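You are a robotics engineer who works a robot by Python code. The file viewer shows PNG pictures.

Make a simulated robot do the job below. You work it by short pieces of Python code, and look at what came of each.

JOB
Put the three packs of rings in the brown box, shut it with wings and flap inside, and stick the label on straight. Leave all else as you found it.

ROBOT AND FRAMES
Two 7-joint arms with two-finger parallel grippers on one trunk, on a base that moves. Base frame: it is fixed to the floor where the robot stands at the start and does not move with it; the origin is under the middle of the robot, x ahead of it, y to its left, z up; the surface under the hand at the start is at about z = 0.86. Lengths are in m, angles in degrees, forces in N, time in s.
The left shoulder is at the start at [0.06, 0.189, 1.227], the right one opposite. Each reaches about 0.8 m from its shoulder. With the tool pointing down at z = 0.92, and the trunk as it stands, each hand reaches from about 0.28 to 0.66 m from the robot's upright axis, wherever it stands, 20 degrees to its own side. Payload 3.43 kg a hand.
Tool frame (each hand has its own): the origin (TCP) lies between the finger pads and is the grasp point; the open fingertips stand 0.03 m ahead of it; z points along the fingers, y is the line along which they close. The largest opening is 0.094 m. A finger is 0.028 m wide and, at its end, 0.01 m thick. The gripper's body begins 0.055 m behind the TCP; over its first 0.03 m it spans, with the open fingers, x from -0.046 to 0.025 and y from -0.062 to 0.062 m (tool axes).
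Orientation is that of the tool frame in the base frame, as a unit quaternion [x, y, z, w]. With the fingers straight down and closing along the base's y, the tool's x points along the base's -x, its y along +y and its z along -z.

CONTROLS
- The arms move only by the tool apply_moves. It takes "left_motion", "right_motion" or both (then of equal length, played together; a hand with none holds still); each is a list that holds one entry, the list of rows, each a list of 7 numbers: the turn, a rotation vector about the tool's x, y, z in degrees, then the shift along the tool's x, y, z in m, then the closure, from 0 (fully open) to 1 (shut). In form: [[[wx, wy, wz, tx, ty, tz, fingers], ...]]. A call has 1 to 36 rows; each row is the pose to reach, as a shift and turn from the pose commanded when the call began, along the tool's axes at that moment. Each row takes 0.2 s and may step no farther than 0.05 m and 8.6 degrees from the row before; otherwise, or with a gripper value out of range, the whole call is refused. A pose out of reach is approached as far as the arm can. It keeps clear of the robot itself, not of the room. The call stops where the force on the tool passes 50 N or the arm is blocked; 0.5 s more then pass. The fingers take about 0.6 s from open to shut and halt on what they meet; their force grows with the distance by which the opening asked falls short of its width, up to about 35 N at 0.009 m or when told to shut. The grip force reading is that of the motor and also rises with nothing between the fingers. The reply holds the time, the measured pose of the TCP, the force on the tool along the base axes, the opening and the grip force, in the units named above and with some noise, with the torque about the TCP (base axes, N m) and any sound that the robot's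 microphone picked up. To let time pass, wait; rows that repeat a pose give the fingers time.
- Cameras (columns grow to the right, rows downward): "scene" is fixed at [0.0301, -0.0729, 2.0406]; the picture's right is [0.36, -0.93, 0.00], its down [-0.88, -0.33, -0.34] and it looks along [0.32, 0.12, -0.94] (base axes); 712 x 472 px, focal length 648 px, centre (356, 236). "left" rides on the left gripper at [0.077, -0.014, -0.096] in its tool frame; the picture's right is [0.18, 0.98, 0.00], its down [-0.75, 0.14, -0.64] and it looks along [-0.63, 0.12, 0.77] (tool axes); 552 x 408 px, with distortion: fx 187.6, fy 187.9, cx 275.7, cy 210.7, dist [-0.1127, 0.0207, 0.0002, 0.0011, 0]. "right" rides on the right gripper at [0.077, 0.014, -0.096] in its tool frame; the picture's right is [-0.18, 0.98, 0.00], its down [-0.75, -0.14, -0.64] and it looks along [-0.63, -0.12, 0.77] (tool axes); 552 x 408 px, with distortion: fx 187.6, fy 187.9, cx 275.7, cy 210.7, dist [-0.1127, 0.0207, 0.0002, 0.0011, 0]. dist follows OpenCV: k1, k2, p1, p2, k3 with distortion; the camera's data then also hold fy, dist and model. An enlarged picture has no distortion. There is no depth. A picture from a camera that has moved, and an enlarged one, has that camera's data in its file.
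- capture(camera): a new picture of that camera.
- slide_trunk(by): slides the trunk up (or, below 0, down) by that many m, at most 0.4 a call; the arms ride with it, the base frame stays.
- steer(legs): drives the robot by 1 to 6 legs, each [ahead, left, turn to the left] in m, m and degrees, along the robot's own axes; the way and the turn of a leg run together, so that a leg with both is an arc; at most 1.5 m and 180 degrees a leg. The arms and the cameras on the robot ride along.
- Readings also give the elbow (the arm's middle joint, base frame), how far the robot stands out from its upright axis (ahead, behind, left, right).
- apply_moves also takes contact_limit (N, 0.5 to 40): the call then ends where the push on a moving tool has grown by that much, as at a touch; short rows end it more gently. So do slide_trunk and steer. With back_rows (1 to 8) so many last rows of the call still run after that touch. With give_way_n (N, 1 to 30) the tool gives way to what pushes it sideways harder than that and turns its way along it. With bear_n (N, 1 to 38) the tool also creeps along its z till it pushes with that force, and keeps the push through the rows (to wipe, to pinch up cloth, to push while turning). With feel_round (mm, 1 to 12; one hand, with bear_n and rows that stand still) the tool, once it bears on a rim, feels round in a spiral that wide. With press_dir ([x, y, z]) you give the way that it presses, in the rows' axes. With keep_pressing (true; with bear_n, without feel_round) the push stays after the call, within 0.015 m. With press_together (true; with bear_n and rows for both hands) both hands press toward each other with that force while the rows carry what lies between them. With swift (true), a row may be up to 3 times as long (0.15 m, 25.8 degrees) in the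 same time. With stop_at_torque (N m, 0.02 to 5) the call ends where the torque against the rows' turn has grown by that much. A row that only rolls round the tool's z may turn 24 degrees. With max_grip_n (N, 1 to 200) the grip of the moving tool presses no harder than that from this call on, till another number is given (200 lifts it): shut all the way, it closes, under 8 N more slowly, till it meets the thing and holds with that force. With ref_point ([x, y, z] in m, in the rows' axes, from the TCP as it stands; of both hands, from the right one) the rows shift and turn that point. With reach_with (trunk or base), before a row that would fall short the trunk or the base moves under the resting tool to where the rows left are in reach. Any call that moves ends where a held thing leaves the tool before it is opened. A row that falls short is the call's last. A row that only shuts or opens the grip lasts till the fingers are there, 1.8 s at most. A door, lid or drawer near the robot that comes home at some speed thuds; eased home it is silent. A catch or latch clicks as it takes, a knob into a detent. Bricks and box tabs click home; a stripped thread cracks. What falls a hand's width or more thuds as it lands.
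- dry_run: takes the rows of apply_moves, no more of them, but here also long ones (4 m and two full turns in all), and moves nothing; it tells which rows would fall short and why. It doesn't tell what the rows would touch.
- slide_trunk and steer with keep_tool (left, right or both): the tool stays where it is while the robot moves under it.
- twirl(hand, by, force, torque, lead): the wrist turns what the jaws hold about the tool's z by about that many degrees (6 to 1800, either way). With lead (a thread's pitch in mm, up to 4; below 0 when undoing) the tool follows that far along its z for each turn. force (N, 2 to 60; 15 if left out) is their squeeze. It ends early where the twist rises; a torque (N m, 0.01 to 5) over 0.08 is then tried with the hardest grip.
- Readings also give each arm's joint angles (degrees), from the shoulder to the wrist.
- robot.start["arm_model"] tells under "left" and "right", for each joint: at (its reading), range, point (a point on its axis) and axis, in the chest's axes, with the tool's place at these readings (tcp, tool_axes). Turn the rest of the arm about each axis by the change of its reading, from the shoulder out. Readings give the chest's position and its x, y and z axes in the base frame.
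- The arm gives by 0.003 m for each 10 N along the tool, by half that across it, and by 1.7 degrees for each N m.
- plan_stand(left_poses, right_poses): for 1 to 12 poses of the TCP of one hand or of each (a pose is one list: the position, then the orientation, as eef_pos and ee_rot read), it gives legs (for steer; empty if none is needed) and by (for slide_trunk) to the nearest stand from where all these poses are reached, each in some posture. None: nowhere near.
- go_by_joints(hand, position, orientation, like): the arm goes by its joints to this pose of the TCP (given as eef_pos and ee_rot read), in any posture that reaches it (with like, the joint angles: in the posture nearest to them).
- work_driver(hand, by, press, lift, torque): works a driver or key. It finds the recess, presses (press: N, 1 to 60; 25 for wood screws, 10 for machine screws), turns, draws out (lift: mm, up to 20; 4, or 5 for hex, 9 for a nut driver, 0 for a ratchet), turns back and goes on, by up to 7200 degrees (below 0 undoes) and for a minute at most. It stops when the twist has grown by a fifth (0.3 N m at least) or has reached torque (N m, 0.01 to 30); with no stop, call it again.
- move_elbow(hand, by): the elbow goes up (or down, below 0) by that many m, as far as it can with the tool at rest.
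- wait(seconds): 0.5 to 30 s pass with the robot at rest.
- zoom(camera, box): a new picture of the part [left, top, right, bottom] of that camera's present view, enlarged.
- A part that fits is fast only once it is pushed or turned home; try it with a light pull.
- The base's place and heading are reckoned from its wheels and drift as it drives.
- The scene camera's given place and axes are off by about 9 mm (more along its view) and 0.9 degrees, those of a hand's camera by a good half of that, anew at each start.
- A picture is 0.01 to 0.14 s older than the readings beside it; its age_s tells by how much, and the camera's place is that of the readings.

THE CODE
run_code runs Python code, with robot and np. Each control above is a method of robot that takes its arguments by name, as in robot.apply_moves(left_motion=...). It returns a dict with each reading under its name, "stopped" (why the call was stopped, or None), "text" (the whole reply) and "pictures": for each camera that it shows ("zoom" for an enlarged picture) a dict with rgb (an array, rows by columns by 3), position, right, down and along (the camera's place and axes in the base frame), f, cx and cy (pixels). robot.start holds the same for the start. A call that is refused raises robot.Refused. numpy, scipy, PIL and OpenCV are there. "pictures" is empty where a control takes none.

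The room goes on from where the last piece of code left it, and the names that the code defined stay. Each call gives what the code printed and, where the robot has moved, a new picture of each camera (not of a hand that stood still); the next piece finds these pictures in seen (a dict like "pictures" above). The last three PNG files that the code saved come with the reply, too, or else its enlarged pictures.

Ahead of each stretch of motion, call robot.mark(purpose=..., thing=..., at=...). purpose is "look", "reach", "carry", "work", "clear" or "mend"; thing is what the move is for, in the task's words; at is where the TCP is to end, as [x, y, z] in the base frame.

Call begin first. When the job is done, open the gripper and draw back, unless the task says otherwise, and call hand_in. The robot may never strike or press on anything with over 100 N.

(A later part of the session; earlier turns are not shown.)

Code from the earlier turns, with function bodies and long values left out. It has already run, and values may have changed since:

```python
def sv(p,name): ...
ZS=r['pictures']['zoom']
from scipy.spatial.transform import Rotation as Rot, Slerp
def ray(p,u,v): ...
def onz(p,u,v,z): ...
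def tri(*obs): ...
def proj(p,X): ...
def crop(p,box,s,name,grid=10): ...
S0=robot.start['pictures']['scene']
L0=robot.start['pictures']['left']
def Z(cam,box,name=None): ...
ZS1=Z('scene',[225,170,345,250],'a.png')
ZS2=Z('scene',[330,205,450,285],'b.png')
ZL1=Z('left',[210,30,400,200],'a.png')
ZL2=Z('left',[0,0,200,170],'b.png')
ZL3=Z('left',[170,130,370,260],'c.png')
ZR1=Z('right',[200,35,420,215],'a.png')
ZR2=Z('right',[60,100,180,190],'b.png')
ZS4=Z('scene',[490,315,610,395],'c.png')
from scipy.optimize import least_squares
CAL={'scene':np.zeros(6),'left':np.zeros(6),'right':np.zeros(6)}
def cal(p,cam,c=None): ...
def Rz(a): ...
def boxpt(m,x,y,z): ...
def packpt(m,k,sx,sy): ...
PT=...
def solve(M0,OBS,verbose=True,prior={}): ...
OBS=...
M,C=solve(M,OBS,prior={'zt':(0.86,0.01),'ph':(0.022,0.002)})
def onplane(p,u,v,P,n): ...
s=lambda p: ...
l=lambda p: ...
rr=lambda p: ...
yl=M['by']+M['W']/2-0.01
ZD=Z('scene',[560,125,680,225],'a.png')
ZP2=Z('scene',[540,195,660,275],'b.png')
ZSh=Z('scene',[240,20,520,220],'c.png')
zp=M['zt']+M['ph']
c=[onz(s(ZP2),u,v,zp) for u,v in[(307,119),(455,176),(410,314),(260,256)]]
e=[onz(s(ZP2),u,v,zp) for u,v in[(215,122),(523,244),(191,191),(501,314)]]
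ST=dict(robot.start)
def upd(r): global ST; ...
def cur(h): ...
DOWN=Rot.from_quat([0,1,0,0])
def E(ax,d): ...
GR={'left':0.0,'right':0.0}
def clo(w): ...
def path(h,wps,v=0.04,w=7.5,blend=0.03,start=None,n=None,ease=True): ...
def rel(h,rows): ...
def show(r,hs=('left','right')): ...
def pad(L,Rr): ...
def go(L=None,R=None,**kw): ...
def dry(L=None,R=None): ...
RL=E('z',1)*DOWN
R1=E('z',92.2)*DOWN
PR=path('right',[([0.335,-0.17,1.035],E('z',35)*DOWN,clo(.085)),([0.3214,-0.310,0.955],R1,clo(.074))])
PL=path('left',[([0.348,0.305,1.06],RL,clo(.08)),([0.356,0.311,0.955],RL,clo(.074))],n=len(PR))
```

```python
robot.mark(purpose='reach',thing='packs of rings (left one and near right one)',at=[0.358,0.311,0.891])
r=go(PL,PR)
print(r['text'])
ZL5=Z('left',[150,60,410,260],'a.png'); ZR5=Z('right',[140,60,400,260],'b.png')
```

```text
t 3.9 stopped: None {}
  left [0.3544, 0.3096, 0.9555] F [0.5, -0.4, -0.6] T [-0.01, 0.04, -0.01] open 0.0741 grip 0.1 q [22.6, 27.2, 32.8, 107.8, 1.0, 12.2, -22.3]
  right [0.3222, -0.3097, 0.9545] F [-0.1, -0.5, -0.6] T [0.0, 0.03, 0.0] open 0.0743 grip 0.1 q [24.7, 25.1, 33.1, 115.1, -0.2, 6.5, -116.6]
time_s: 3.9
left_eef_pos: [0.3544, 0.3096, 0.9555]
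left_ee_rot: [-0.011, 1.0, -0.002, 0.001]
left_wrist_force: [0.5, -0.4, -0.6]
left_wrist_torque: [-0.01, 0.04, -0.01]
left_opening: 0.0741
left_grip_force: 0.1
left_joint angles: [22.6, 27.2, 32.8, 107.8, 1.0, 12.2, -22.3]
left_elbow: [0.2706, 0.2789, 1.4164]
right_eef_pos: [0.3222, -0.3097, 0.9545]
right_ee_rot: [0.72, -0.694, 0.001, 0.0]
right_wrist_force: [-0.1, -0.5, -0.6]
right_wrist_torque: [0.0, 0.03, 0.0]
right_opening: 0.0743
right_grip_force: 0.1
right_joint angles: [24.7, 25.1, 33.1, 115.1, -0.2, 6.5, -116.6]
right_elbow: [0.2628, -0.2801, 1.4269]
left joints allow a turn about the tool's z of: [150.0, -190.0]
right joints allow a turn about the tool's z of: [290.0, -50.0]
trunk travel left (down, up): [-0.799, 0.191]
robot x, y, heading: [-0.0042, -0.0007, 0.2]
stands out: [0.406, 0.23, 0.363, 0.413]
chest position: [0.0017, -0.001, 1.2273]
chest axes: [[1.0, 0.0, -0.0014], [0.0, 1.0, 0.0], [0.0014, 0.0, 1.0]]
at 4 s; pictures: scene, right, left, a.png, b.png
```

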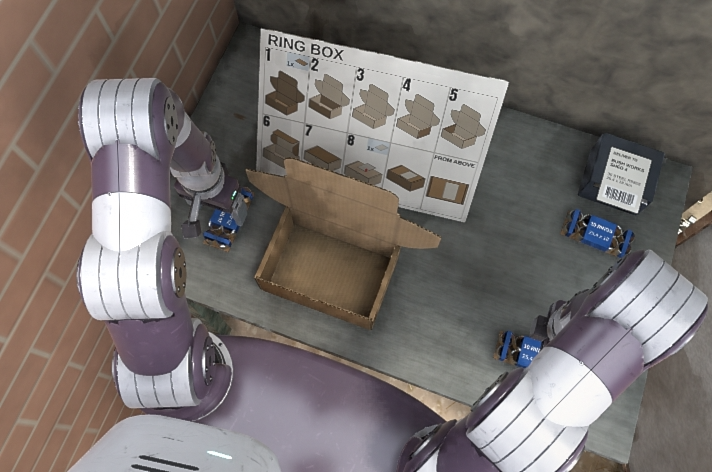

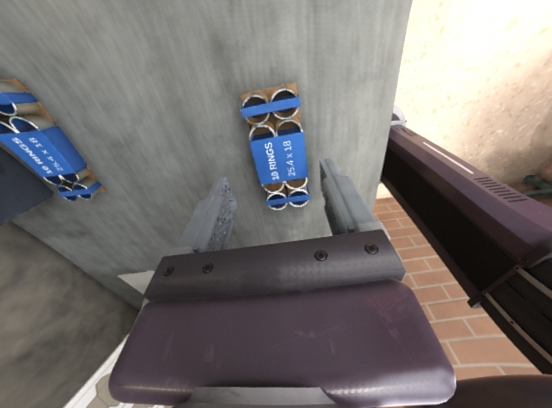

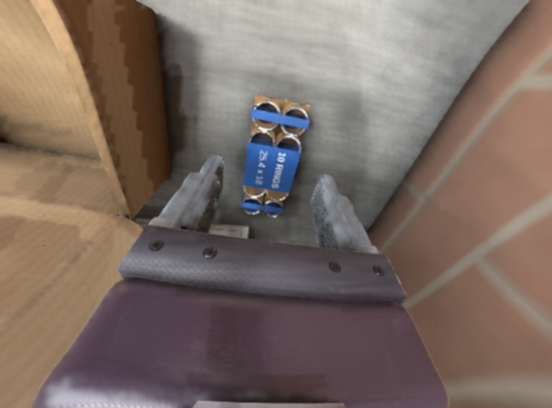

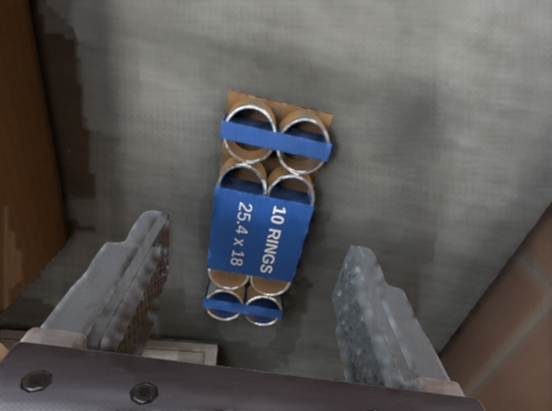

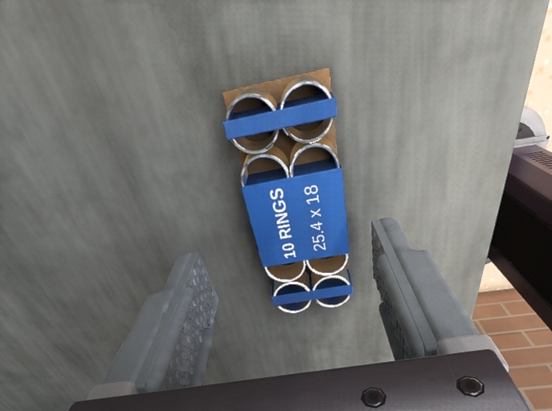

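```python
L1=seen['left'];R1p=seen['right']
OBS+=[('pL25','left',ZL5,216,193,2),('pL10','left',ZL5,314,203,2),('pLS','left',ZL5,293,282,2),('pL18','left',ZL5,208,269,2),
('p1S','right',ZR5,243,186,2),('p118','right',ZR5,343,168,2),('p125','right',ZR5,349,252,2),('p110','right',ZR5,262,267,2)]
# card corners
M['cl']=0.129; M['cw']=0.053
for k in('p1','pL'):
    for n,(sx,sy) in {'10':(1,1),'S':(1,-1),'18':(-1,-1),'25':(-1,1)}.items():
        PT[k+'c'+n]=(lambda m,k=k,sx=sx,sy=sy:np.array([m[k+'x'],m[k+'y'],m['zt']+0.002])+Rz(m[k+'a'])@np.array([sx*m['cw']/2,sy*m['cl']/2,0]))
OBS+=[('pLc25','left',ZL5,228,91,2),('pLc10','left',ZL5,333,114,2),('p1cS','right',ZR5,223,92,2),('p1c18','right',ZR5,330,68,2),('p1c18','scene',ZS4,440,388,3),('p1c25','right',ZR2,393,133,4),('p1c10','right',ZR2,478,266,4),('pLc25','left',ZL1,285,200,2),('pLc10','left',ZL1,352,213,2)]
M,C=solve(M,OBS,prior={'zt':(0.86,0.01),'ph':(0.021,0.001)}); CAL.update(C)
ZB=Z('scene',[235,150,455,335],'a.png'); ZF=Z('scene',[400,150,500,220],'b.png'); ZL6=Z('left',[0,0,240,300],'c.png')
```

```text
{'zt': (0.8615, 0.0027), 'bx': (0.3319, 0.0013), 'by': (0.0867, 0.0014), 'ba': (0.0042, 0.0042), 'W': (0.2182, 0.0014), 'D': (0.1448, 0.0012), 'H': (0.0829, 0.002), 'tw': (0.0079, 0.0014), 'p1x': (0.3188, 0.0009), 'p1y': (-0.3063, 0.0009), 'p1a': (0.0378, 0.007), 'pLx': (0.369, 0.0016), 'pLy': (0.3087, 0.0022), 'pLa': (1.5954, 0.0095), 'sl': (0.0486, 0.0006), 'sw': (0.0505, 0.0006), 'ph': (0.0207, 0.0009), 'cl': (0.1277, 0.0012), 'cw': (0.0514, 0.0008)}
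{'scene': array([ 0.0006,  0.001 ,  0.0139, -0.0106,  0.0053,  0.0027]), 'left': array([ 0.0016,  0.002 , -0.0027,  0.0021, -0.0012, -0.0011]), 'right': array([-0.0012,  0.0035, -0.0063,  0.0006, -0.0014,  0.0017])}
[('FRb', 'scene', [-0.4, 4.7]), ('pL18', 'scene', [-3.3, -0.3]), ('pL25', 'scene', [3.2, 0.6]), ('fL', 'scene', [-5.3, -13.3]), ('fR', 'scene', [6.6, -13.7]), ('pL25', 'left', [0.7, -4.8]), ('pL10', 'left', [-0.2, 2.9]), ('p110', 'right', [2.6, -0.1])]
at 4 s; pictures: a.png, b.png, c.png
```

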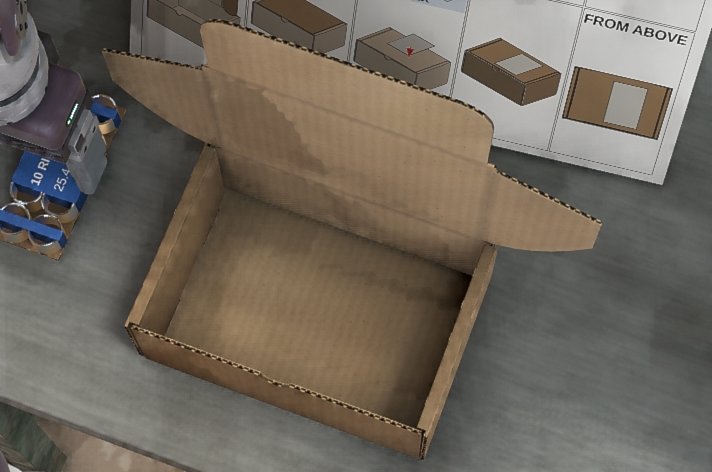

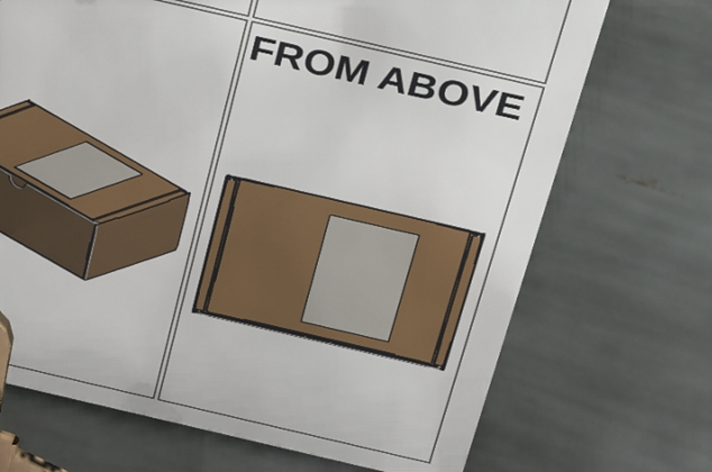

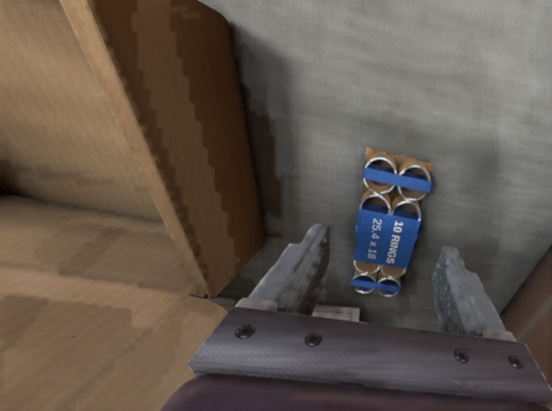

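```python
robot.mark(purpose='reach',thing='packs of rings (left one and near right one)',at=[0.357,0.3085,0.897])
RL=E('z',1.4)*DOWN
PL=path('left',[([0.357,0.3085,0.897],RL,clo(.066))],v=0.025); PR=path('right',[([0.319,-0.3065,0.897],R1,clo(.066))],v=0.025)
PL+=[(PL[-1][0],RL,1.0)]; PR+=[(PR[-1][0],R1,1.0)]
r=go(PL,PR)
```

```text
t 6.1 stopped: None {}
  left [0.3586, 0.3103, 0.8978] F [0.3, 0.2, 3.5] T [-0.12, -0.03, 0.02] open 0.0517 grip 35.1 q [22.3, 37.5, 33.3, 103.4, -1.6, 5.4, -19.4]
  right [0.3176, -0.3068, 0.8958] F [-0.3, -0.2, -1.0] T [-0.09, -0.01, 0.01] open 0.0518 grip 35.1 q [24.7, 31.5, 41.4, 106.4, -2.2, 0.7, -114.6]
at 6 s; pictures: scene, right, left
```

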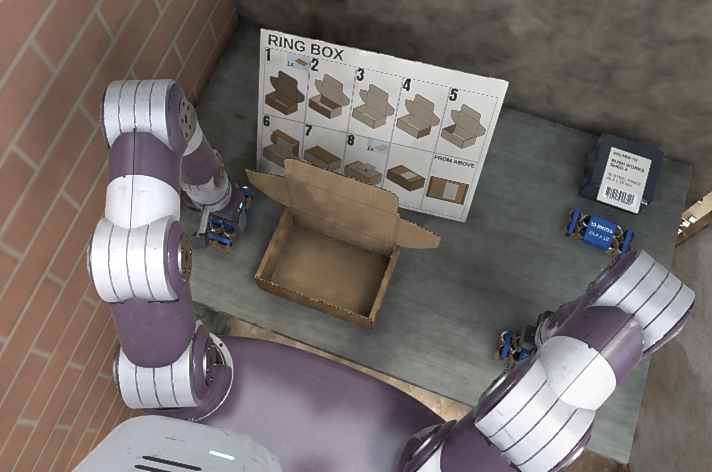

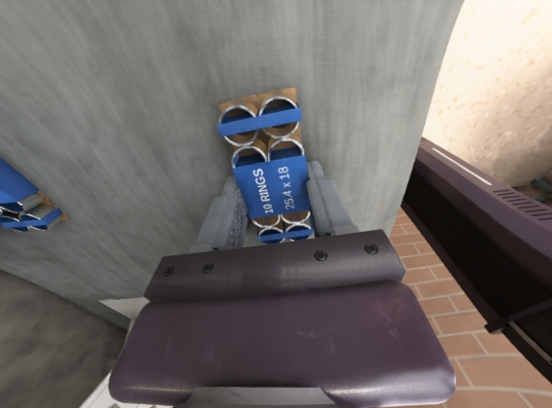

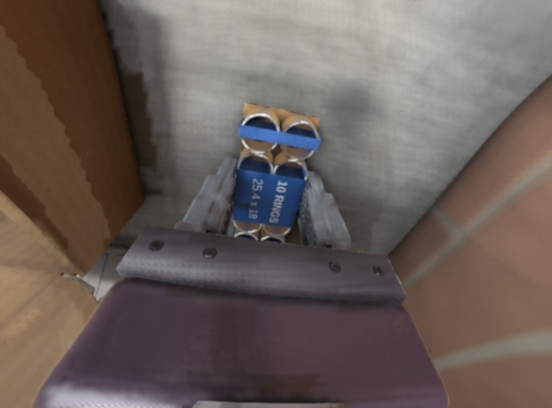

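```python
def meas(h): return np.array(ST[h+'_eef_pos'],float),Rot.from_quat(ST[h+'_ee_rot'])
CMD={h:meas(h) for h in('left','right')}
def cur(h): return CMD[h]
def go(L=None,R=None,**kw):
    L,R,n=pad(L,R)
    for i in range(0,n,36):
        a={}
        if L: a['left_motion']=rel('left',L[i:i+36])
        if R: a['right_motion']=rel('right',R[i:i+36])
        r=upd(robot.apply_moves(**a,**kw))
        for h,x in(('left',L),('right',R)):
            if x:
                last=x[i:i+36][-1]; GR[h]=last[2]; m=meas(h)
                ok=(not r['stopped']) and np.linalg.norm(m[0]-last[0])<0.006
                CMD[h]=(last[0],last[1]) if ok else m
                if not ok: print(h,'ended off the aim by',m[0]-last[0])
        if r['stopped']: break
    show(r,[h for h,x in(('left',L),('right',R)) if x])
    extra=[t for t in r['text'].split('\n') if not t.startswith(('time_s','left_','right_','trunk','robot x','stands','chest','left joints','right joints'))]
    if extra: print(extra)
    return r
RB=E('z',-89.8)*DOWN
robot.mark(purpose='carry',thing='first pack of rings',at=[0.334,0.097,0.900])
PL=path('left',[([0.345,0.308,0.95],RL,None),([0.312,0.285,1.005],E('z',-25)*DOWN,None),([0.315,0.15,1.005],E('z',-82)*DOWN,None),([0.333,0.097,1.0],RB,None),([0.334,0.097,0.91],RB,None)],blend=0.02)
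PR=path('right',[([0.319,-0.30,0.96],R1,None),([0.325,-0.17,1.005],E('z',90.2)*DOWN,None)],n=len(PL))
print(len(PL)); d=dry(PL,PR)
if 'every row' in d['text']: r=go(PL,PR)
```

```text
18
every row is in reach
left ended off the aim by [-0.0126  0.1929  0.0798]
right ended off the aim by [-0.0055 -0.1289 -0.0583]
t 7.7 stopped: stopped in row 5 (right hand): the held thing left the tool; the commanded pose is now the measured one {}
  left [0.3214, 0.2899, 0.9898] F [0.9, 0.4, -2.3] T [0.05, 0.01, -0.03] open 0.0517 grip 35.4 q [21.5, 17.6, 31.0, 119.8, 0.1, 11.5, -39.9]
  right [0.3195, -0.2989, 0.9467] F [0.4, -0.2, -0.3] T [0.02, -0.03, 0.04] open 0.0002 grip 27.5 q [23.3, 19.7, 42.8, 110.1, 0.9, 7.0, -116.5]
['stopped in row 5 (right hand): the held thing left the tool; the commanded pose is now the measured one']
at 8 s; pictures: scene, right, left
```

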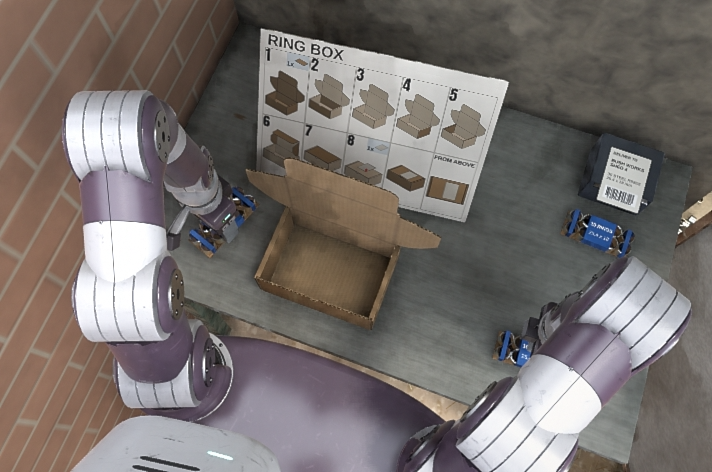

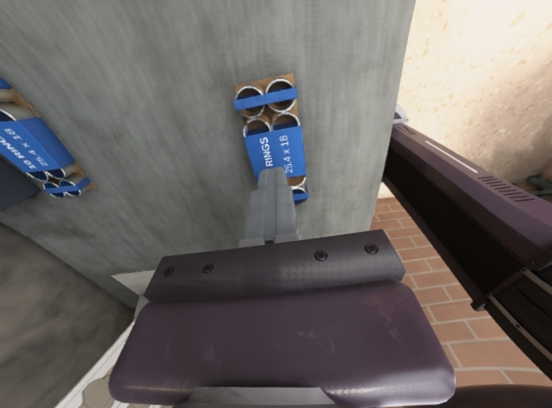

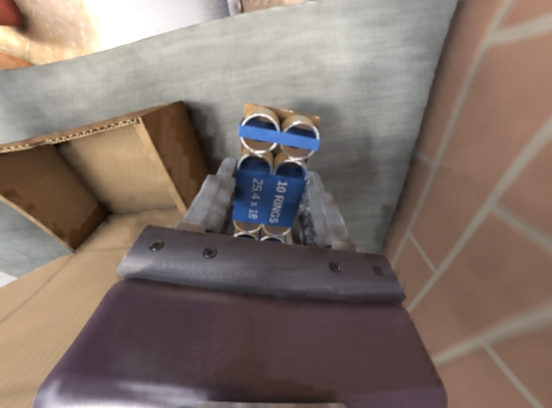

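```python
ZL7=Z('left',[190,90,370,250],'a.png'); ZR7=Z('right',[180,60,360,250],'b.png')
print(r['text'])
def intool(h,p,pose):
    q=dict(p); P,Rr=pose; q['position']=Rr.inv().apply(p['position']-P)
    for k in('right','down','along'): q[k]=Rr.inv().apply(p[k])
    return q
pl5=(np.array([0.3544, 0.3096, 0.9555]),Rot.from_quat([-0.011, 1.0, -0.002, 0.001])); pr5=(np.array([0.3222, -0.3097, 0.9545]),Rot.from_quat([0.72, -0.694, 0.001, 0.0]))
ey=np.array([0,1.,0])
for nm,q,pts in(('L',intool('left',l(ZL5),pl5),[(168,213,-1),(350,246,1)]),('R',intool('right',rr(ZR5),pr5),[(197,252,-1),(372,221,1)])):
    print(nm,q['position'],[onplane(q,u,v,[0,sg*0.037,0],ey) for u,v,sg in pts])
```

```text
time_s: 7.7
left_eef_pos: [0.3214, 0.2899, 0.9898]
left_ee_rot: [0.16, 0.987, 0.0, 0.0]
left_wrist_force: [0.9, 0.4, -2.3]
left_wrist_torque: [0.05, 0.01, -0.03]
left_opening: 0.0517
left_grip_force: 35.4
left_joint angles: [21.5, 17.6, 31.0, 119.8, 0.1, 11.5, -39.9]
left_elbow: [0.2367, 0.2579, 1.4549]
right_eef_pos: [0.3195, -0.2989, 0.9467]
right_ee_rot: [0.722, -0.692, 0.002, -0.002]
right_wrist_force: [0.4, -0.2, -0.3]
right_wrist_torque: [0.02, -0.03, 0.04]
right_opening: 0.0002
right_grip_force: 27.5
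right_joint angles: [23.3, 19.7, 42.8, 110.1, 0.9, 7.0, -116.5]
right_elbow: [0.2518, -0.2694, 1.4153]
left joints allow a turn about the tool's z of: [130.0, -210.0]
right joints allow a turn about the tool's z of: [360.0, -50.0]
trunk travel left (down, up): [-0.796, 0.194]
robot x, y, heading: [-0.0042, -0.0007, 0.2]
stands out: [0.37, 0.23, 0.344, 0.404]
chest position: [0.0021, 0.0012, 1.2247]
chest axes: [[1.0, 0.0, -0.0017], [0.0, 1.0, -0.0002], [0.0017, 0.0002, 1.0]]
stopped in row 5 (right hand): the held thing left the tool; the commanded pose is now the measured one
L [ 0.0758 -0.0125 -0.1006] [array([ 0.0217, -0.037 ,  0.0119]), array([0.0094, 0.037 , 0.0358])]
R [ 0.0772  0.0136 -0.1035] [array([ 0.0151, -0.037 ,  0.0206]), array([0.0063, 0.037 , 0.039 ])]
at 8 s; pictures: a.png, b.png
```

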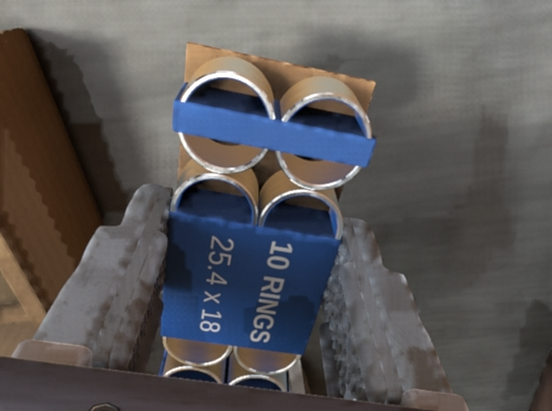

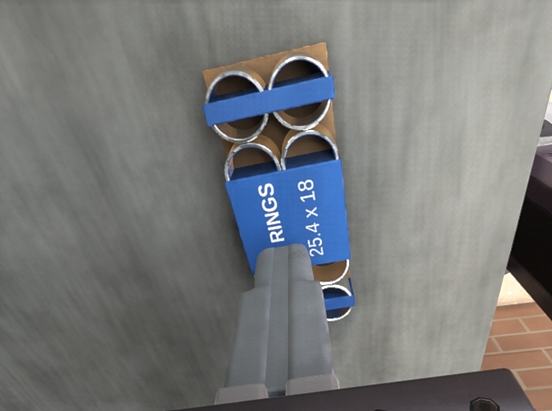

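```python
M['tx']=0.011; M['tz']=0.03
def addtip(h,p,pose,u,v,y,sg=1.5):
    n='tip%d'%len(PT); PT[n]=lambda m,y=y:np.array([m['tx'],y,m['tz']]); OBS.append((n,h,intool(h,p,pose),u,v,sg))
addtip('left',ZL5,pl5,168,213,-0.037);addtip('left',ZL5,pl5,350,246,0.037)
addtip('right',ZR5,pr5,197,252,-0.037);addtip('right',ZR5,pr5,372,221,0.037)
pl0=(np.array(robot.start['left_eef_pos']),Rot.from_quat(robot.start['left_ee_rot']));pr0=(np.array(robot.start['right_eef_pos']),Rot.from_quat(robot.start['right_ee_rot']))
addtip('left',ZL3,pl0,116,100,-0.0468);addtip('left',ZL3,pl0,445,158,0.0468)
addtip('right',ZR1,pr0,74,338,-0.0468);addtip('right',ZR1,pr0,310,297,0.0468)
addtip('right',ZR7,meas('right'),282,246,0)
M,C=solve(M,OBS,prior={'zt':(0.86,0.01),'ph':(0.021,0.001),'tz':(0.029,0.004),'tx':(0.011,0.003)}); CAL.update(C)
def fitpack(q,pts,x0):
    sg={'10':(1,1),'S':(1,-1),'18':(-1,-1),'25':(-1,1)}
    def P(n):
        if n[0]=='c': a,b=sg[n[1:]]; return [a*M['cw']/2,b*M['cl']/2,0.002-M['ph']]
        a,b=sg[n]; return [a*M['sw']/2,b*M['sl']/2,0]
    X=np.array([P(n) for n,_,_ in pts]); uv=np.array([[u,v] for _,u,v in pts])
    f=lambda x:(proj(q,(Rot.from_rotvec(x[3:])*x0[1]).apply(X)+x[:3])-uv).ravel()
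    so=least_squares(f,np.r_[x0[0],0,0,0],x_scale=0.01); print('top centre',so.x[:3],'rot',np.degrees(so.x[3:]),'rms',np.sqrt(np.mean(so.fun**2))); return so.x
fitpack(intool('left',l(ZL7),meas('left')),[('25',170,211),('10',340,238),('S',304,357),('18',161,336),('c25',188,43),('c10',376,81)],([-0.01,0,0.015],DOWN.inv()*E('z',90)))
fitpack(rr(ZR7),[('S',225,181),('18',341,161),('25',351,259),('cS',203,70),('c18',326,42)],([0.32,-0.306,0.88],E('z',0)))
```

```text
{'zt': (0.8601, 0.0026), 'bx': (0.3326, 0.0012), 'by': (0.0886, 0.0006), 'ba': (-0.0008, 0.0035), 'W': (0.2197, 0.0009), 'D': (0.1455, 0.001), 'H': (0.0833, 0.0019), 'tw': (0.0079, 0.0014), 'p1x': (0.3178, 0.0006), 'p1y': (-0.3065, 0.0009), 'p1a': (0.0343, 0.0069), 'pLx': (0.3708, 0.0013), 'pLy': (0.3118, 0.0007), 'pLa': (1.5911, 0.0092), 'sl': (0.0489, 0.0005), 'sw': (0.0508, 0.0005), 'ph': (0.0207, 0.0009), 'cl': (0.1285, 0.001), 'cw': (0.0517, 0.0008), 'tx': (0.0138, 0.0012), 'tz': (0.0278, 0.0024)}
{'scene': array([ 0.0005,  0.0008,  0.0086, -0.0098,  0.0045,  0.0068]), 'left': array([ 0.005 ,  0.0041, -0.0014,  0.0053, -0.0057,  0.0016]), 'right': array([ 0.    ,  0.0025, -0.0069, -0.0009, -0.0031,  0.0042])}
[('FRb', 'scene', [-0.5, 5.0]), ('pL25', 'scene', [3.5, 0.5]), ('fR', 'scene', [9.6, -12.1]), ('fRo', 'left', [-9.4, -1.0]), ('pL25', 'left', [0.8, -5.0]), ('pL10', 'left', [-0.4, 2.7]), ('p110', 'right', [2.6, -0.3]), ('tip27', 'left', [0.8, -2.7]), ('tip28', 'left', [0.9, -4.8]), ('tip29', 'right', [2.6, -3.5]), ('tip30', 'right', [1.5, -3.1]), ('tip31', 'left', [0.1, 3.5]), ('tip33', 'right', [-1.6, 2.4]), ('tip34', 'right', [-0.1, 1.7])]
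top centre [-0.0114  0.0017  0.0164] rot [-0.9415 -1.4561 -0.073 ] rms 0.8762109479647496
top centre [ 0.317  -0.3042  0.8813] rot [ 0.1985 -0.3104  1.9401] rms 0.8849522383710475
at 8 s; pictures: none, as the robot has not moved
```

```python
robot.mark(purpose='carry',thing='first pack of rings',at=[0.333,0.095,0.900])
RB=E('z',-90)*DOWN
PL=path('left',[([0.313,0.255,1.008],E('z',-38)*DOWN,None),([0.316,0.15,1.008],E('z',-82)*DOWN,None),([0.332,0.095,1.0],RB,None),([0.333,0.095,0.91],RB,None)],blend=0.02,v=0.032,w=6.5)
r=go(PL)
if not r['stopped']:
    r=go(path('left',[([0.333,0.095,0.895],RB,None)],v=0.003,ease=False),contact_limit=3)
```

```text
t 11.7 stopped: None {}
  left [0.332, 0.0953, 0.9112] F [-1.2, 0.9, -2.6] T [0.05, 0.01, 0.03] open 0.0517 grip 35.0 q [-19.1, 30.7, 37.9, 109.4, -4.8, 1.8, -66.1]
left ended off the aim by [-0.0021  0.0007  0.0047]
t 13.3 stopped: stopped in row 5 (left hand): the force on the tool changed by as much as was asked; the commanded pose now lies on the row's line, as far along as the tool got {}
  left [0.3309, 0.0957, 0.8997] F [-0.2, 0.4, 0.4] T [-0.09, -0.04, 0.04] open 0.0517 grip 34.5 q [-18.9, 29.0, 43.0, 105.8, -3.5, 1.9, -67.5]
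["stopped in row 5 (left hand): the force on the tool changed by as much as was asked; the commanded pose now lies on the row's line, as far along as the tool got"]
at 13 s; pictures: scene, left
```

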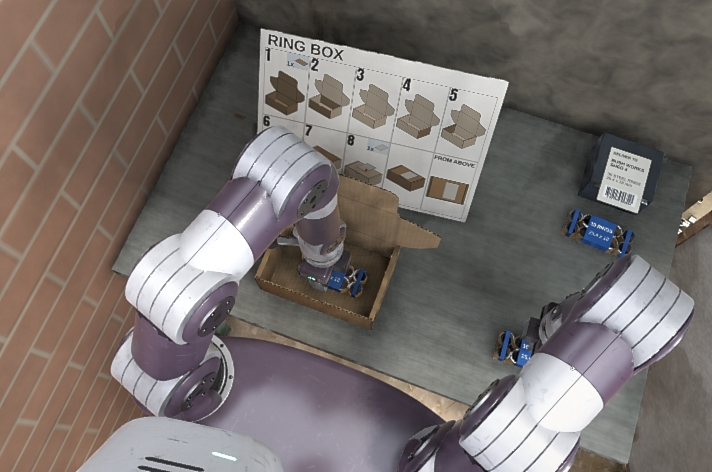

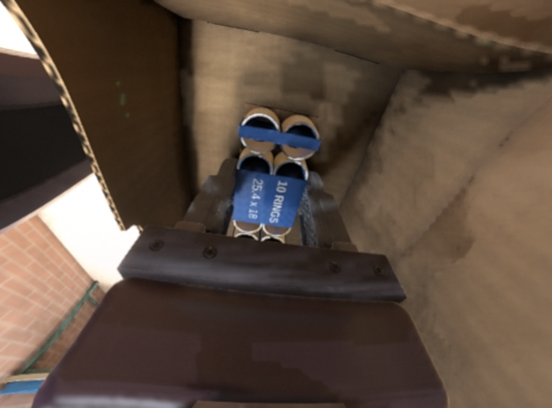

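```python
robot.mark(purpose='clear',thing='first pack of rings',at=[0.35,0.355,1.08])
p=cur('left')[0]
PL=[(p,RB,clo(.066))]+path('left',[([0.331,0.097,1.0],RB,None),([0.315,0.20,1.05],E('z',-65)*DOWN,clo(.04)),([0.35,0.355,1.08],DOWN,clo(.02))],start=(p,RB,clo(.066)),blend=0.025)
r=go(PL)
robot.mark(purpose='mend',thing='second pack of rings, slipped at the lift',at=[0.317,-0.304,0.8915])
R1=E('z',91.9)*DOWN
PR=path('right',[([0.317,-0.304,0.93],R1,clo(.07))],n=4)
PR=[(a,b,clo(.07)) for a,b,c in PR]
PR+=path('right',[([0.317,-0.304,0.8925],R1,clo(.066))],v=0.02,start=PR[-1])
r=go(R=PR)
ZR8=Z('right',[180,60,360,250],'b.png')
```

```text
t 17.3 stopped: None {}
  left [0.3531, 0.3572, 1.0823] F [-0.4, -0.1, 1.1] T [0.02, 0.03, 0.0] open 0.0209 grip 0.0 q [29.8, 9.6, 26.0, 107.7, -0.2, 36.9, -29.6]
t 19.1 stopped: None {}
  right [0.3154, -0.305, 0.8928] F [-0.2, -0.2, -0.4] T [-0.02, -0.02, 0.0] open 0.0665 grip 0.0 q [24.7, 25.9, 49.4, 102.0, 0.5, 2.7, -117.0]
at 19 s; pictures: scene, right, left, b.png
```

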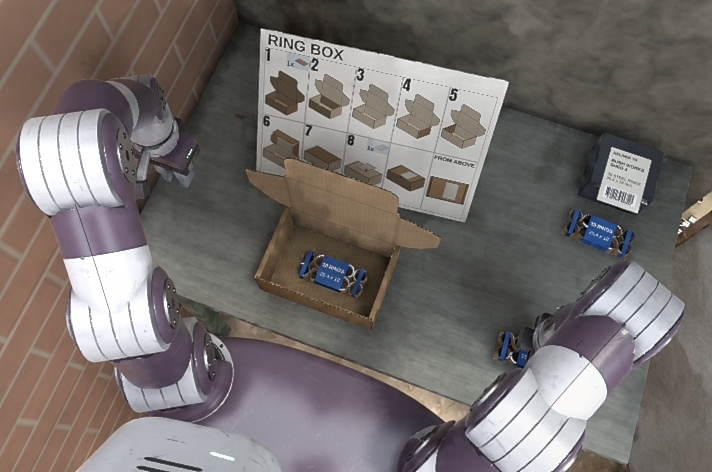

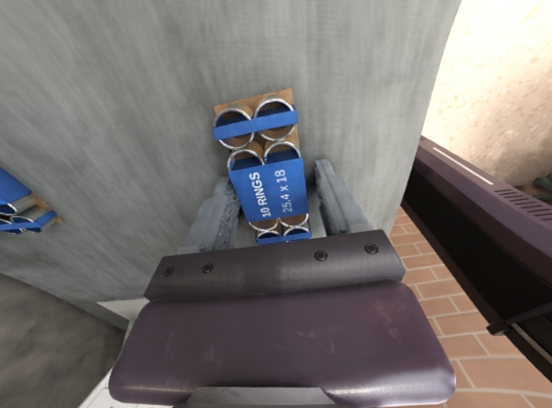

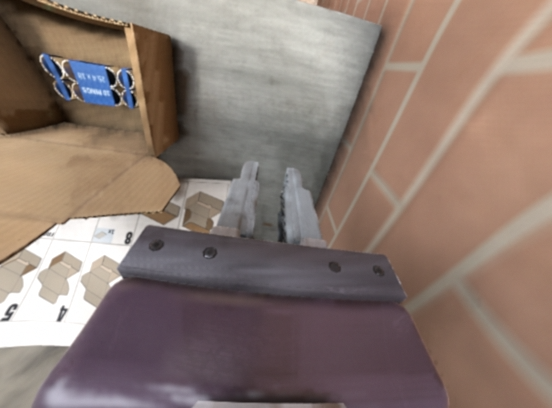

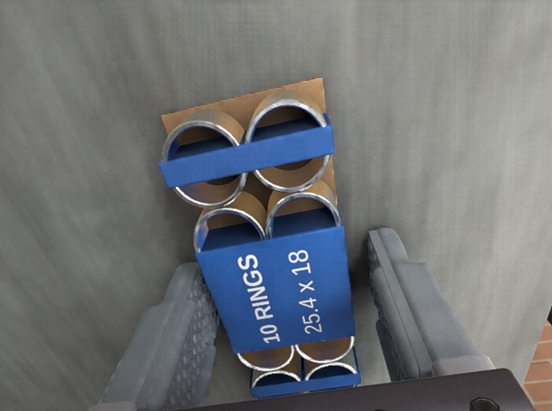

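```python
def sync(h,k=0.7):
    m=meas(h); c=CMD[h]; CMD[h]=(c[0]+k*(m[0]-c[0]),c[1]*Rot.from_rotvec(k*(c[1].inv()*m[1]).as_rotvec()))
sync('left');sync('right')
fitpack(rr(ZR8),[('S',196,254),('18',345,227),('25',355,335),('10',235,353),('cS',161,116),('c18',323,78)],([0.32,-0.306,0.88],E('z',0)))
ZI=Z('scene',[275,235,395,315],'a.png')
p=np.array([0.317,-0.3045,0.8925])
r=go(R=[(p,R1,clo(.062)),(p,R1,1.0)])
robot.mark(purpose='carry',thing='second pack of rings',at=[0.333,0.085,0.917])
RB2=E('z',90)*DOWN
PR=path('right',[([0.317,-0.303,0.925],R1,None)],v=0.012)[:-1]
PR+=path('right',[([0.32,-0.28,0.985],R1,None),([0.326,-0.15,1.005],RB2,None),([0.33,0.083,1.003],RB2,None),([0.332,0.085,0.945],RB2,None)],v=0.032,blend=0.018,start=PR[-1])
r=go(R=PR)
ZR9=Z('right',[180,40,360,250],'b.png')
```

```text
top centre [ 0.3175 -0.3055  0.8808] rot [-0.8889 -1.5646  1.7401] rms 0.8713437925181563
t 20.1 stopped: None {}
  right [0.3164, -0.3051, 0.8923] F [0.8, -0.6, 2.0] T [0.0, -0.05, 0.04] open 0.0517 grip 34.9 q [24.4, 26.0, 49.4, 101.6, -1.9, 3.0, -114.2]
t 24.8 stopped: None {}
  right [0.3332, 0.086, 0.9445] F [-0.4, 0.2, -2.0] T [-0.01, 0.01, -0.01] open 0.0517 grip 35.2 q [-45.1, 31.9, 34.9, 89.1, 0.3, 24.1, -45.4]
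at 25 s; pictures: scene, right, a.png, b.png
```

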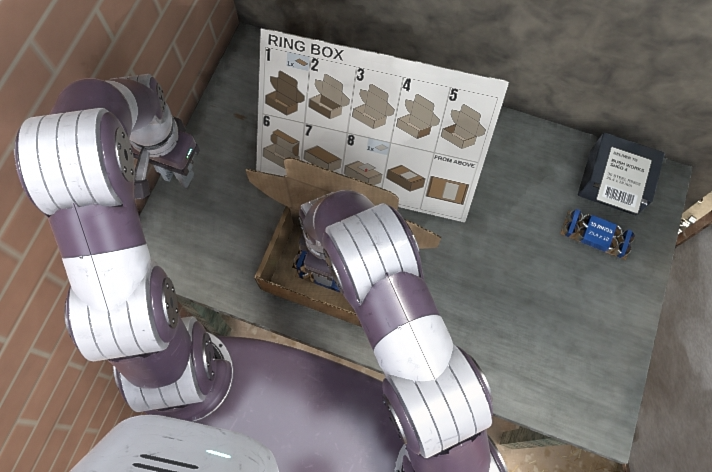

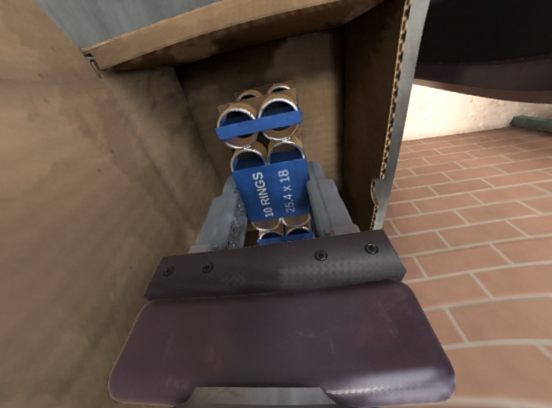

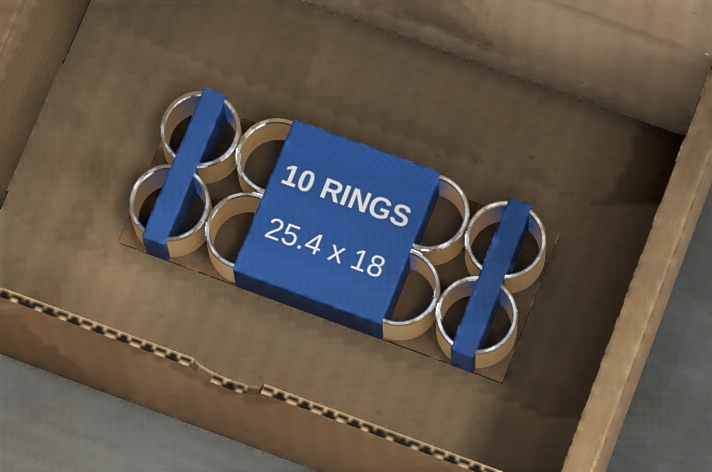

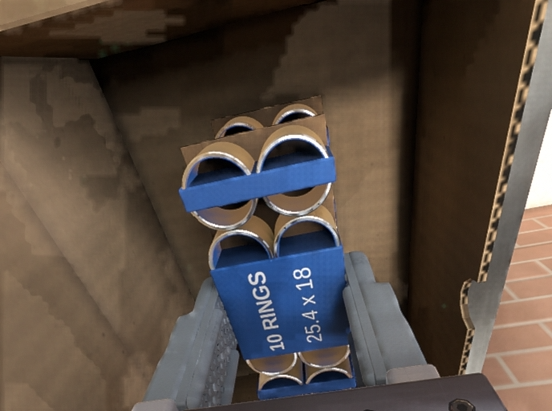

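```python
sync('right')
c=np.array([onz(s(ZI),u,v,0.884) for u,v in[(294,120),(440,169),(382,322),(234,270)]]); print(c,c.mean(0))
print([onz(rr(ZR9),u,v,0.865) for u,v in[(213,117),(321,95)]],[onz(rr(ZR9),u,v,0.9143) for u,v in[(181,147),(325,113)]])
PR=path('right',[([0.332,0.085,0.924],RB2,None)],v=0.015)
r=go(R=PR)
r=go(R=path('right',[([0.332,0.085,0.910],RB2,None)],v=0.003,ease=False),contact_limit=3)
```

```text
[[0.3578 0.1083 0.884 ]
 [0.3587 0.0596 0.884 ]
 [0.3061 0.059  0.884 ]
 [0.3057 0.108  0.884 ]] [0.3321 0.0837 0.884 ]
[array([0.3563, 0.0198, 0.865 ]), array([0.3059, 0.0209, 0.865 ])] [array([0.3604, 0.0229, 0.9143]), array([0.3085, 0.0224, 0.9143])]
t 26.6 stopped: None {}
  right [0.3325, 0.0846, 0.9239] F [-0.5, -0.6, -1.9] T [0.03, 0.01, 0.03] open 0.0517 grip 35.0 q [-45.2, 34.8, 35.9, 87.6, -0.3, 21.6, -44.2]
right ended off the aim by [-0.0006 -0.0001  0.0054]
t 28.0 stopped: stopped in row 5 (right hand): the force on the tool changed by as much as was asked; the commanded pose now lies on the row's line, as far along as the tool got {}
  right [0.3314, 0.0849, 0.9154] F [-0.3, -0.5, -0.3] T [-0.04, 0.01, -0.04] open 0.0517 grip 35.0 q [-45.2, 35.8, 36.2, 87.1, -0.3, 20.8, -44.3]
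["stopped in row 5 (right hand): the force on the tool changed by as much as was asked; the commanded pose now lies on the row's line, as far along as the tool got"]
at 28 s; pictures: scene, right
```

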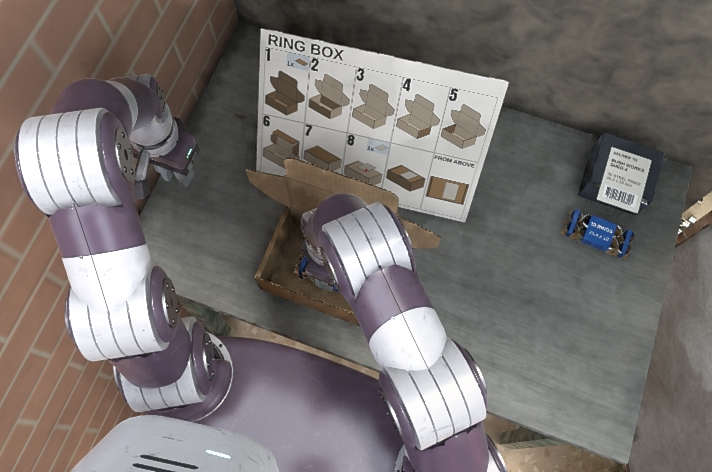

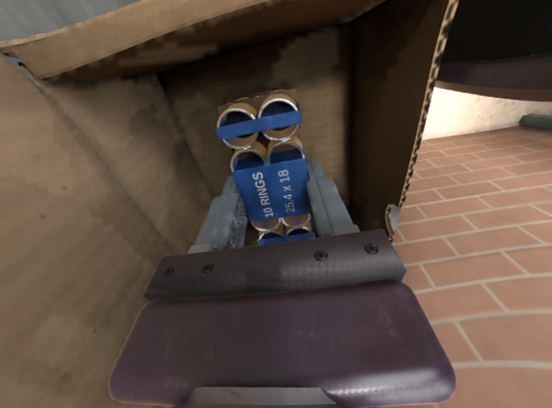

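```python
print('sheet BR',onz(s(S0),466,221,0.86),'BL',onz(l(ZL3),346,200,0.86),[onz(s(ZSh),660,146,z) for z in(1.1,1.15)])
def tipp(t,R): return np.array(t,float)-R.apply([0,0,0.03])
R2=E('z',-3)*E('x',-25)*E('z',90)*DOWN
print(R2.apply([0,0,1]),R2.apply([1,0,0]))
p=cur('right')[0]
g=clo(.066)
PR=[(p,RB2,g)]+path('right',[([0.33,0.08,1.005],RB2,None),([0.335,-0.15,1.01],RB2,None),([0.43,-0.25,1.01],E('x',-10)*RB2,None),(tipp([0.583,-0.29,0.965],R2),R2,None)],start=(p,RB2,g),blend=0.025)
d=dry(R=PR+[(tipp([0.59,-0.34,0.868],R2),R2,g)])
if 'every row' in d['text']:
    robot.mark(purpose='clear',thing='second pack of rings',at=[0.33,0.08,1.005])
    r=go(R=PR[:1])
    robot.mark(purpose='reach',thing='third pack of rings',at=[0.589,-0.33,0.895])
    r=go(R=PR[1:]); sync('right')
    ZR10=Z('right',[60,40,400,300],'b.png')
```

```text
sheet BR [ 0.525 -0.119  0.86 ] BL [0.476  0.2991 0.86  ] [array([ 0.6863, -0.1032,  1.1   ]), array([ 0.6513, -0.1015,  1.15  ])]
[-0.0221 -0.422  -0.9063] [-0.0474 -0.9051  0.4226]
every row is in reach
t 28.6 stopped: None {}
  right [0.3308, 0.085, 0.9153] F [-0.4, 0.4, 0.0] T [0.01, -0.03, -0.02] open 0.0659 grip 0.2 q [-45.3, 35.9, 36.3, 87.0, -0.3, 20.8, -44.1]
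t 32.5 stopped: None {}
  right [0.5827, -0.2787, 0.9933] F [-0.7, 0.1, -0.8] T [-0.02, -0.01, -0.02] open 0.0659 grip 0.0 q [0.4, 60.5, 5.8, 64.3, -31.0, 55.1, -67.8]
at 32 s; pictures: scene, right, b.png
```

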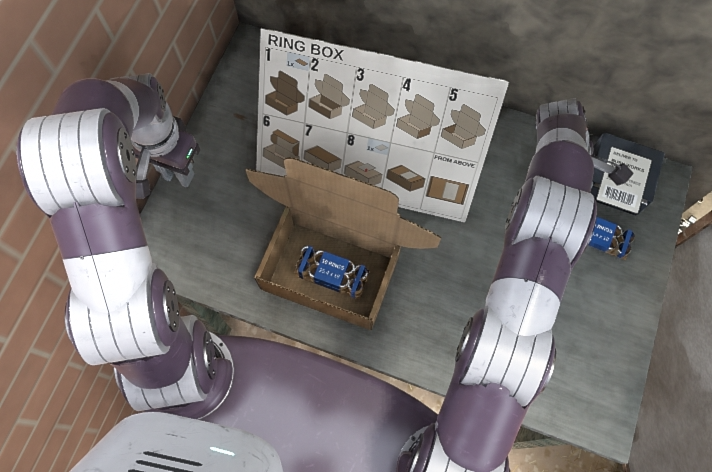

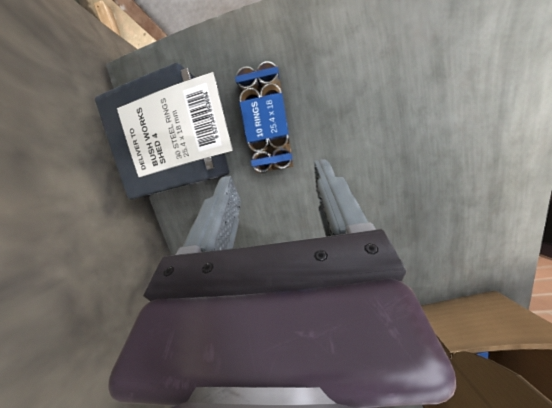

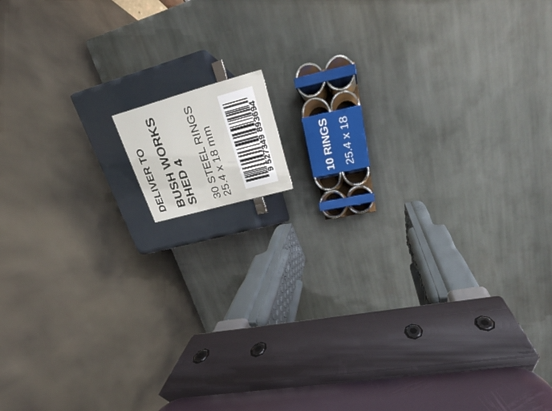

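```python
M.update(p2x=0.588,p2y=-0.365,p2a=-0.05,lx=0.68,ly=-0.37,lz=0.935,la=0.0,lw=0.076,ll=0.114)
for n,(sx,sy) in {'10':(1,1),'S':(1,-1),'18':(-1,-1),'25':(-1,1)}.items():
    PT['p2'+n]=(lambda m,sx=sx,sy=sy:packpt(m,'p2',sx,sy))
    PT['lab'+n]=(lambda m,sx=sx,sy=sy:np.array([m['lx'],m['ly'],m['lz']])+Rz(m['la'])@np.array([sx*m['ll']/2,sy*m['lw']/2,0]))
    PT['p2c'+n]=(lambda m,k='p2',sx=sx,sy=sy:np.array([m[k+'x'],m[k+'y'],m['zt']+0.002])+Rz(m[k+'a'])@np.array([sx*m['cw']/2,sy*m['cl']/2,0]))
OBS+=[('p210','scene',ZP2,307,119,2),('p2S','scene',ZP2,455,176,2),('p218','scene',ZP2,410,314,3),('p225','scene',ZP2,260,256,3),('p2c25','scene',ZP2,122,226,3),('p2c18','scene',ZP2,509,380,3),('p2c10','scene',ZP2,169,92,3),
('p2S','right',ZR10,301,117,1.5),('p218','right',ZR10,362,106,1.5),('p225','right',ZR10,369,167,1.5),('p210','right',ZR10,312,178,1.5),
('lab10','scene',ZD,318,105,1.5),('labS','scene',ZD,504,167,1.5),('lab18','scene',ZD,440,416,1.5),('lab25','scene',ZD,247,350,1.5),
('lab10','right',ZR10,155,222,1),('labS','right',ZR10,112,116,1),('lab18','right',ZR10,261,69,1),('lab25','right',ZR10,293,189,1)]
M,C=solve(M,OBS,prior={'zt':(0.86,0.002),'ph':(0.021,0.001),'tz':(0.029,0.004),'tx':(0.011,0.003)}); CAL.update(C)
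for n in('lab10','labS','lab18','lab25'):
    o=[(cal(p,c),u,v) for k,c,p,u,v,_ in OBS if k==n]; print(n,PT[n](M),tri(*o))
print('bar',tri((s(ZD),233,288),(rr(ZR10),267,212)),tri((s(ZD),484,372),(rr(ZR10),223,59)),'base',onz(rr(ZR10),289,222,0.86),onz(s(ZD),157,331,0.86))
```

```text
{'zt': (0.8593, 0.0014), 'bx': (0.332, 0.0011), 'by': (0.0886, 0.0006), 'ba': (0.0003, 0.0034), 'W': (0.2198, 0.0009), 'D': (0.1456, 0.001), 'H': (0.0835, 0.0018), 'tw': (0.0077, 0.0014), 'p1x': (0.3179, 0.0005), 'p1y': (-0.3066, 0.0009), 'p1a': (0.0352, 0.0066), 'pLx': (0.3704, 0.0012), 'pLy': (0.312, 0.0006), 'pLa': (1.5925, 0.0091), 'sl': (0.0492, 0.0004), 'sw': (0.0511, 0.0005), 'ph': (0.0204, 0.0008), 'cl': (0.1293, 0.0008), 'cw': (0.0516, 0.0007), 'tx': (0.0144, 0.0011), 'tz': (0.0283, 0.0017), 'p2x': (0.5856, 0.0006), 'p2y': (-0.3622, 0.0009), 'p2a': (-0.059, 0.0074), 'lx': (0.6763, 0.0011), 'ly': (-0.3672, 0.001), 'lz': (0.933, 0.0022), 'la': (-0.0129, 0.0042), 'lw': (0.076, 0.0006), 'll': (0.1142, 0.0008)}
{'scene': array([-0.0001,  0.0019,  0.0084, -0.0093,  0.0047,  0.0048]), 'left': array([ 0.0051,  0.0033, -0.0016,  0.0052, -0.005 ,  0.001 ]), 'right': array([-0.0002,  0.0016, -0.0067, -0.0016, -0.0014,  0.0033])}
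[('FRt', 'right', [0.5, 2.0]), ('FRb', 'scene', [-0.7, 5.6]), ('pL25', 'scene', [4.8, 0.5]), ('fL', 'scene', [1.5, -10.3]), ('fR', 'scene', [10.7, -13.4]), ('fRo', 'left', [-9.9, 0.4]), ('pL25', 'left', [0.9, -5.1]), ('pL10', 'left', [-0.1, 2.6]), ('p110', 'right', [2.1, 0.1]), ('tip27', 'left', [0.7, -2.7]), ('tip28', 'left', [0.7, -4.7]), ('tip29', 'right', [2.3, -3.6]), ('tip30', 'right', [1.5, -3.1]), ('tip31', 'left', [0.1, 3.5]), ('tip32', 'left', [-1.6, 1.6]), ('tip33', 'right', [-2.0, 2.2]), ('tip34', 'right', [-0.1, 1.8]), ('p2S', 'right', [1.6, 1.2]), ('p210', 'right', [2.4, -0.5])]
lab10 [ 0.7339 -0.3299  0.933 ] (array([ 0.7334, -0.33  ,  0.9338]), [0.0001, 0.0001])
labS [ 0.733 -0.406  0.933] (array([ 0.7331, -0.4059,  0.9328]), [0.0, 0.0])
lab18 [ 0.6187 -0.4045  0.933 ] (array([ 0.6189, -0.4048,  0.9327]), [0.0001, 0.0001])
lab25 [ 0.6197 -0.3285  0.933 ] (array([ 0.6195, -0.3282,  0.9334]), [0.0001, 0.0001])
bar (array([ 0.6438, -0.3171,  0.9327]), [0.0001, 0.0001]) (array([ 0.6416, -0.4161,  0.9343]), [0.0006, 0.0006]) base [ 0.6541 -0.306   0.86  ] [ 0.654  -0.3083  0.86  ]
at 32 s; pictures: none, as the robot has not moved
```

```python
TAU=29
R2=E('z',-3.4)*E('x',-TAU)*E('z',90)*DOWN
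pg=tipp([0.5868,-0.3365,0.8675],R2); ax=R2.apply([0,0,1])
robot.mark(purpose='reach',thing='third pack of rings',at=pg.tolist())
PR=path('right',[(pg-0.07*ax,R2,clo(.066)),(pg,R2,clo(.064))],v=0.022,blend=0.015)
r=go(R=PR)
ZR11=Z('right',[100,40,400,280],'b.png')
```

```text
t 34.4 stopped: None {}
  right [0.5884, -0.3228, 0.8934] F [0.0, -0.2, 0.0] T [-0.02, 0.01, 0.0] open 0.0659 grip 0.0 q [3.8, 77.0, 6.0, 51.8, -38.2, 51.5, -64.8]
at 34 s; pictures: scene, right, b.png
```

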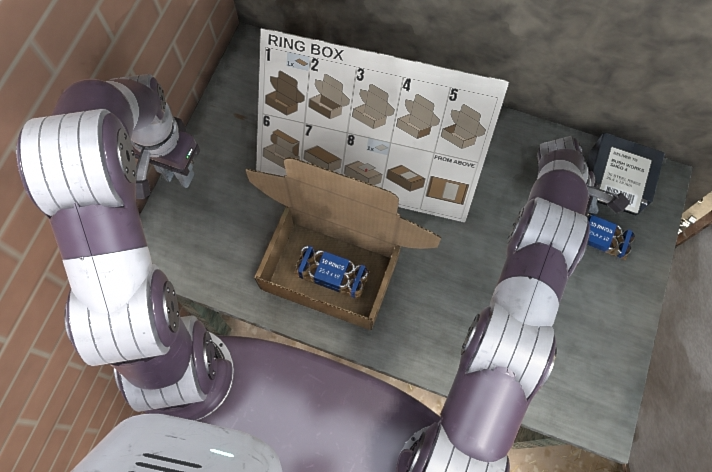

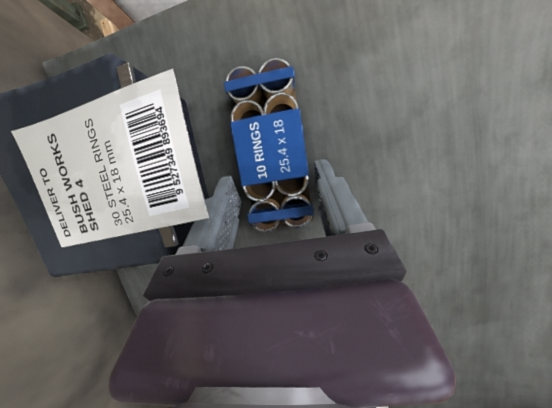

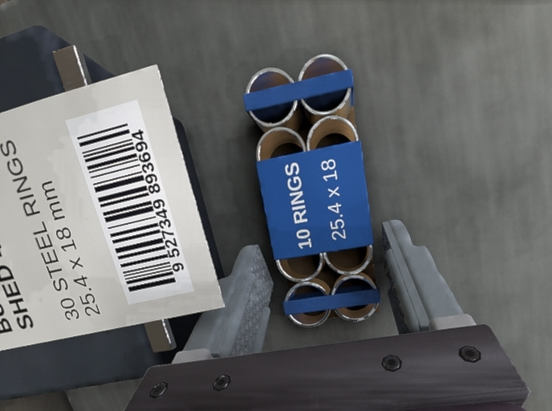

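```python
sync('right')
OBS+=[('lab18','right',ZR11,158,65,1),('lab25','right',ZR11,224,309,1),('p2S','right',ZR11,257,162,1.5),('p218','right',ZR11,362,141,1.5),('p225','right',ZR11,373,243,1.5),('p210','right',ZR11,274,260,1.5)]
r=go(R=[(pg,R2,clo(.06)),(pg,R2,1.0)])
robot.mark(purpose='carry',thing='third pack of rings',at=[0.332,0.124,0.937])
PR=path('right',[(pg+[-0.004,0.002,0.015],R2,None),(pg+[-0.06,0.01,0.05],R2,None)],v=0.016,blend=0.01)
r=go(R=PR); sync('right')
ZR12=Z('right',[100,40,400,280],'b.png')
```

```text
t 35.4 stopped: None {}
  right [0.5887, -0.3228, 0.895] F [-1.3, 0.1, 0.2] T [-0.03, 0.0, -0.01] open 0.0518 grip 35.1 q [3.7, 77.1, 6.0, 51.6, -38.0, 51.8, -64.5]
t 37.1 stopped: None {}
  right [0.5264, -0.3099, 0.9446] F [0.0, 0.0, -2.2] T [0.04, 0.0, 0.0] open 0.0518 grip 34.9 q [2.8, 55.0, 16.2, 74.8, -44.5, 43.5, -53.9]
at 37 s; pictures: scene, right, b.png
```

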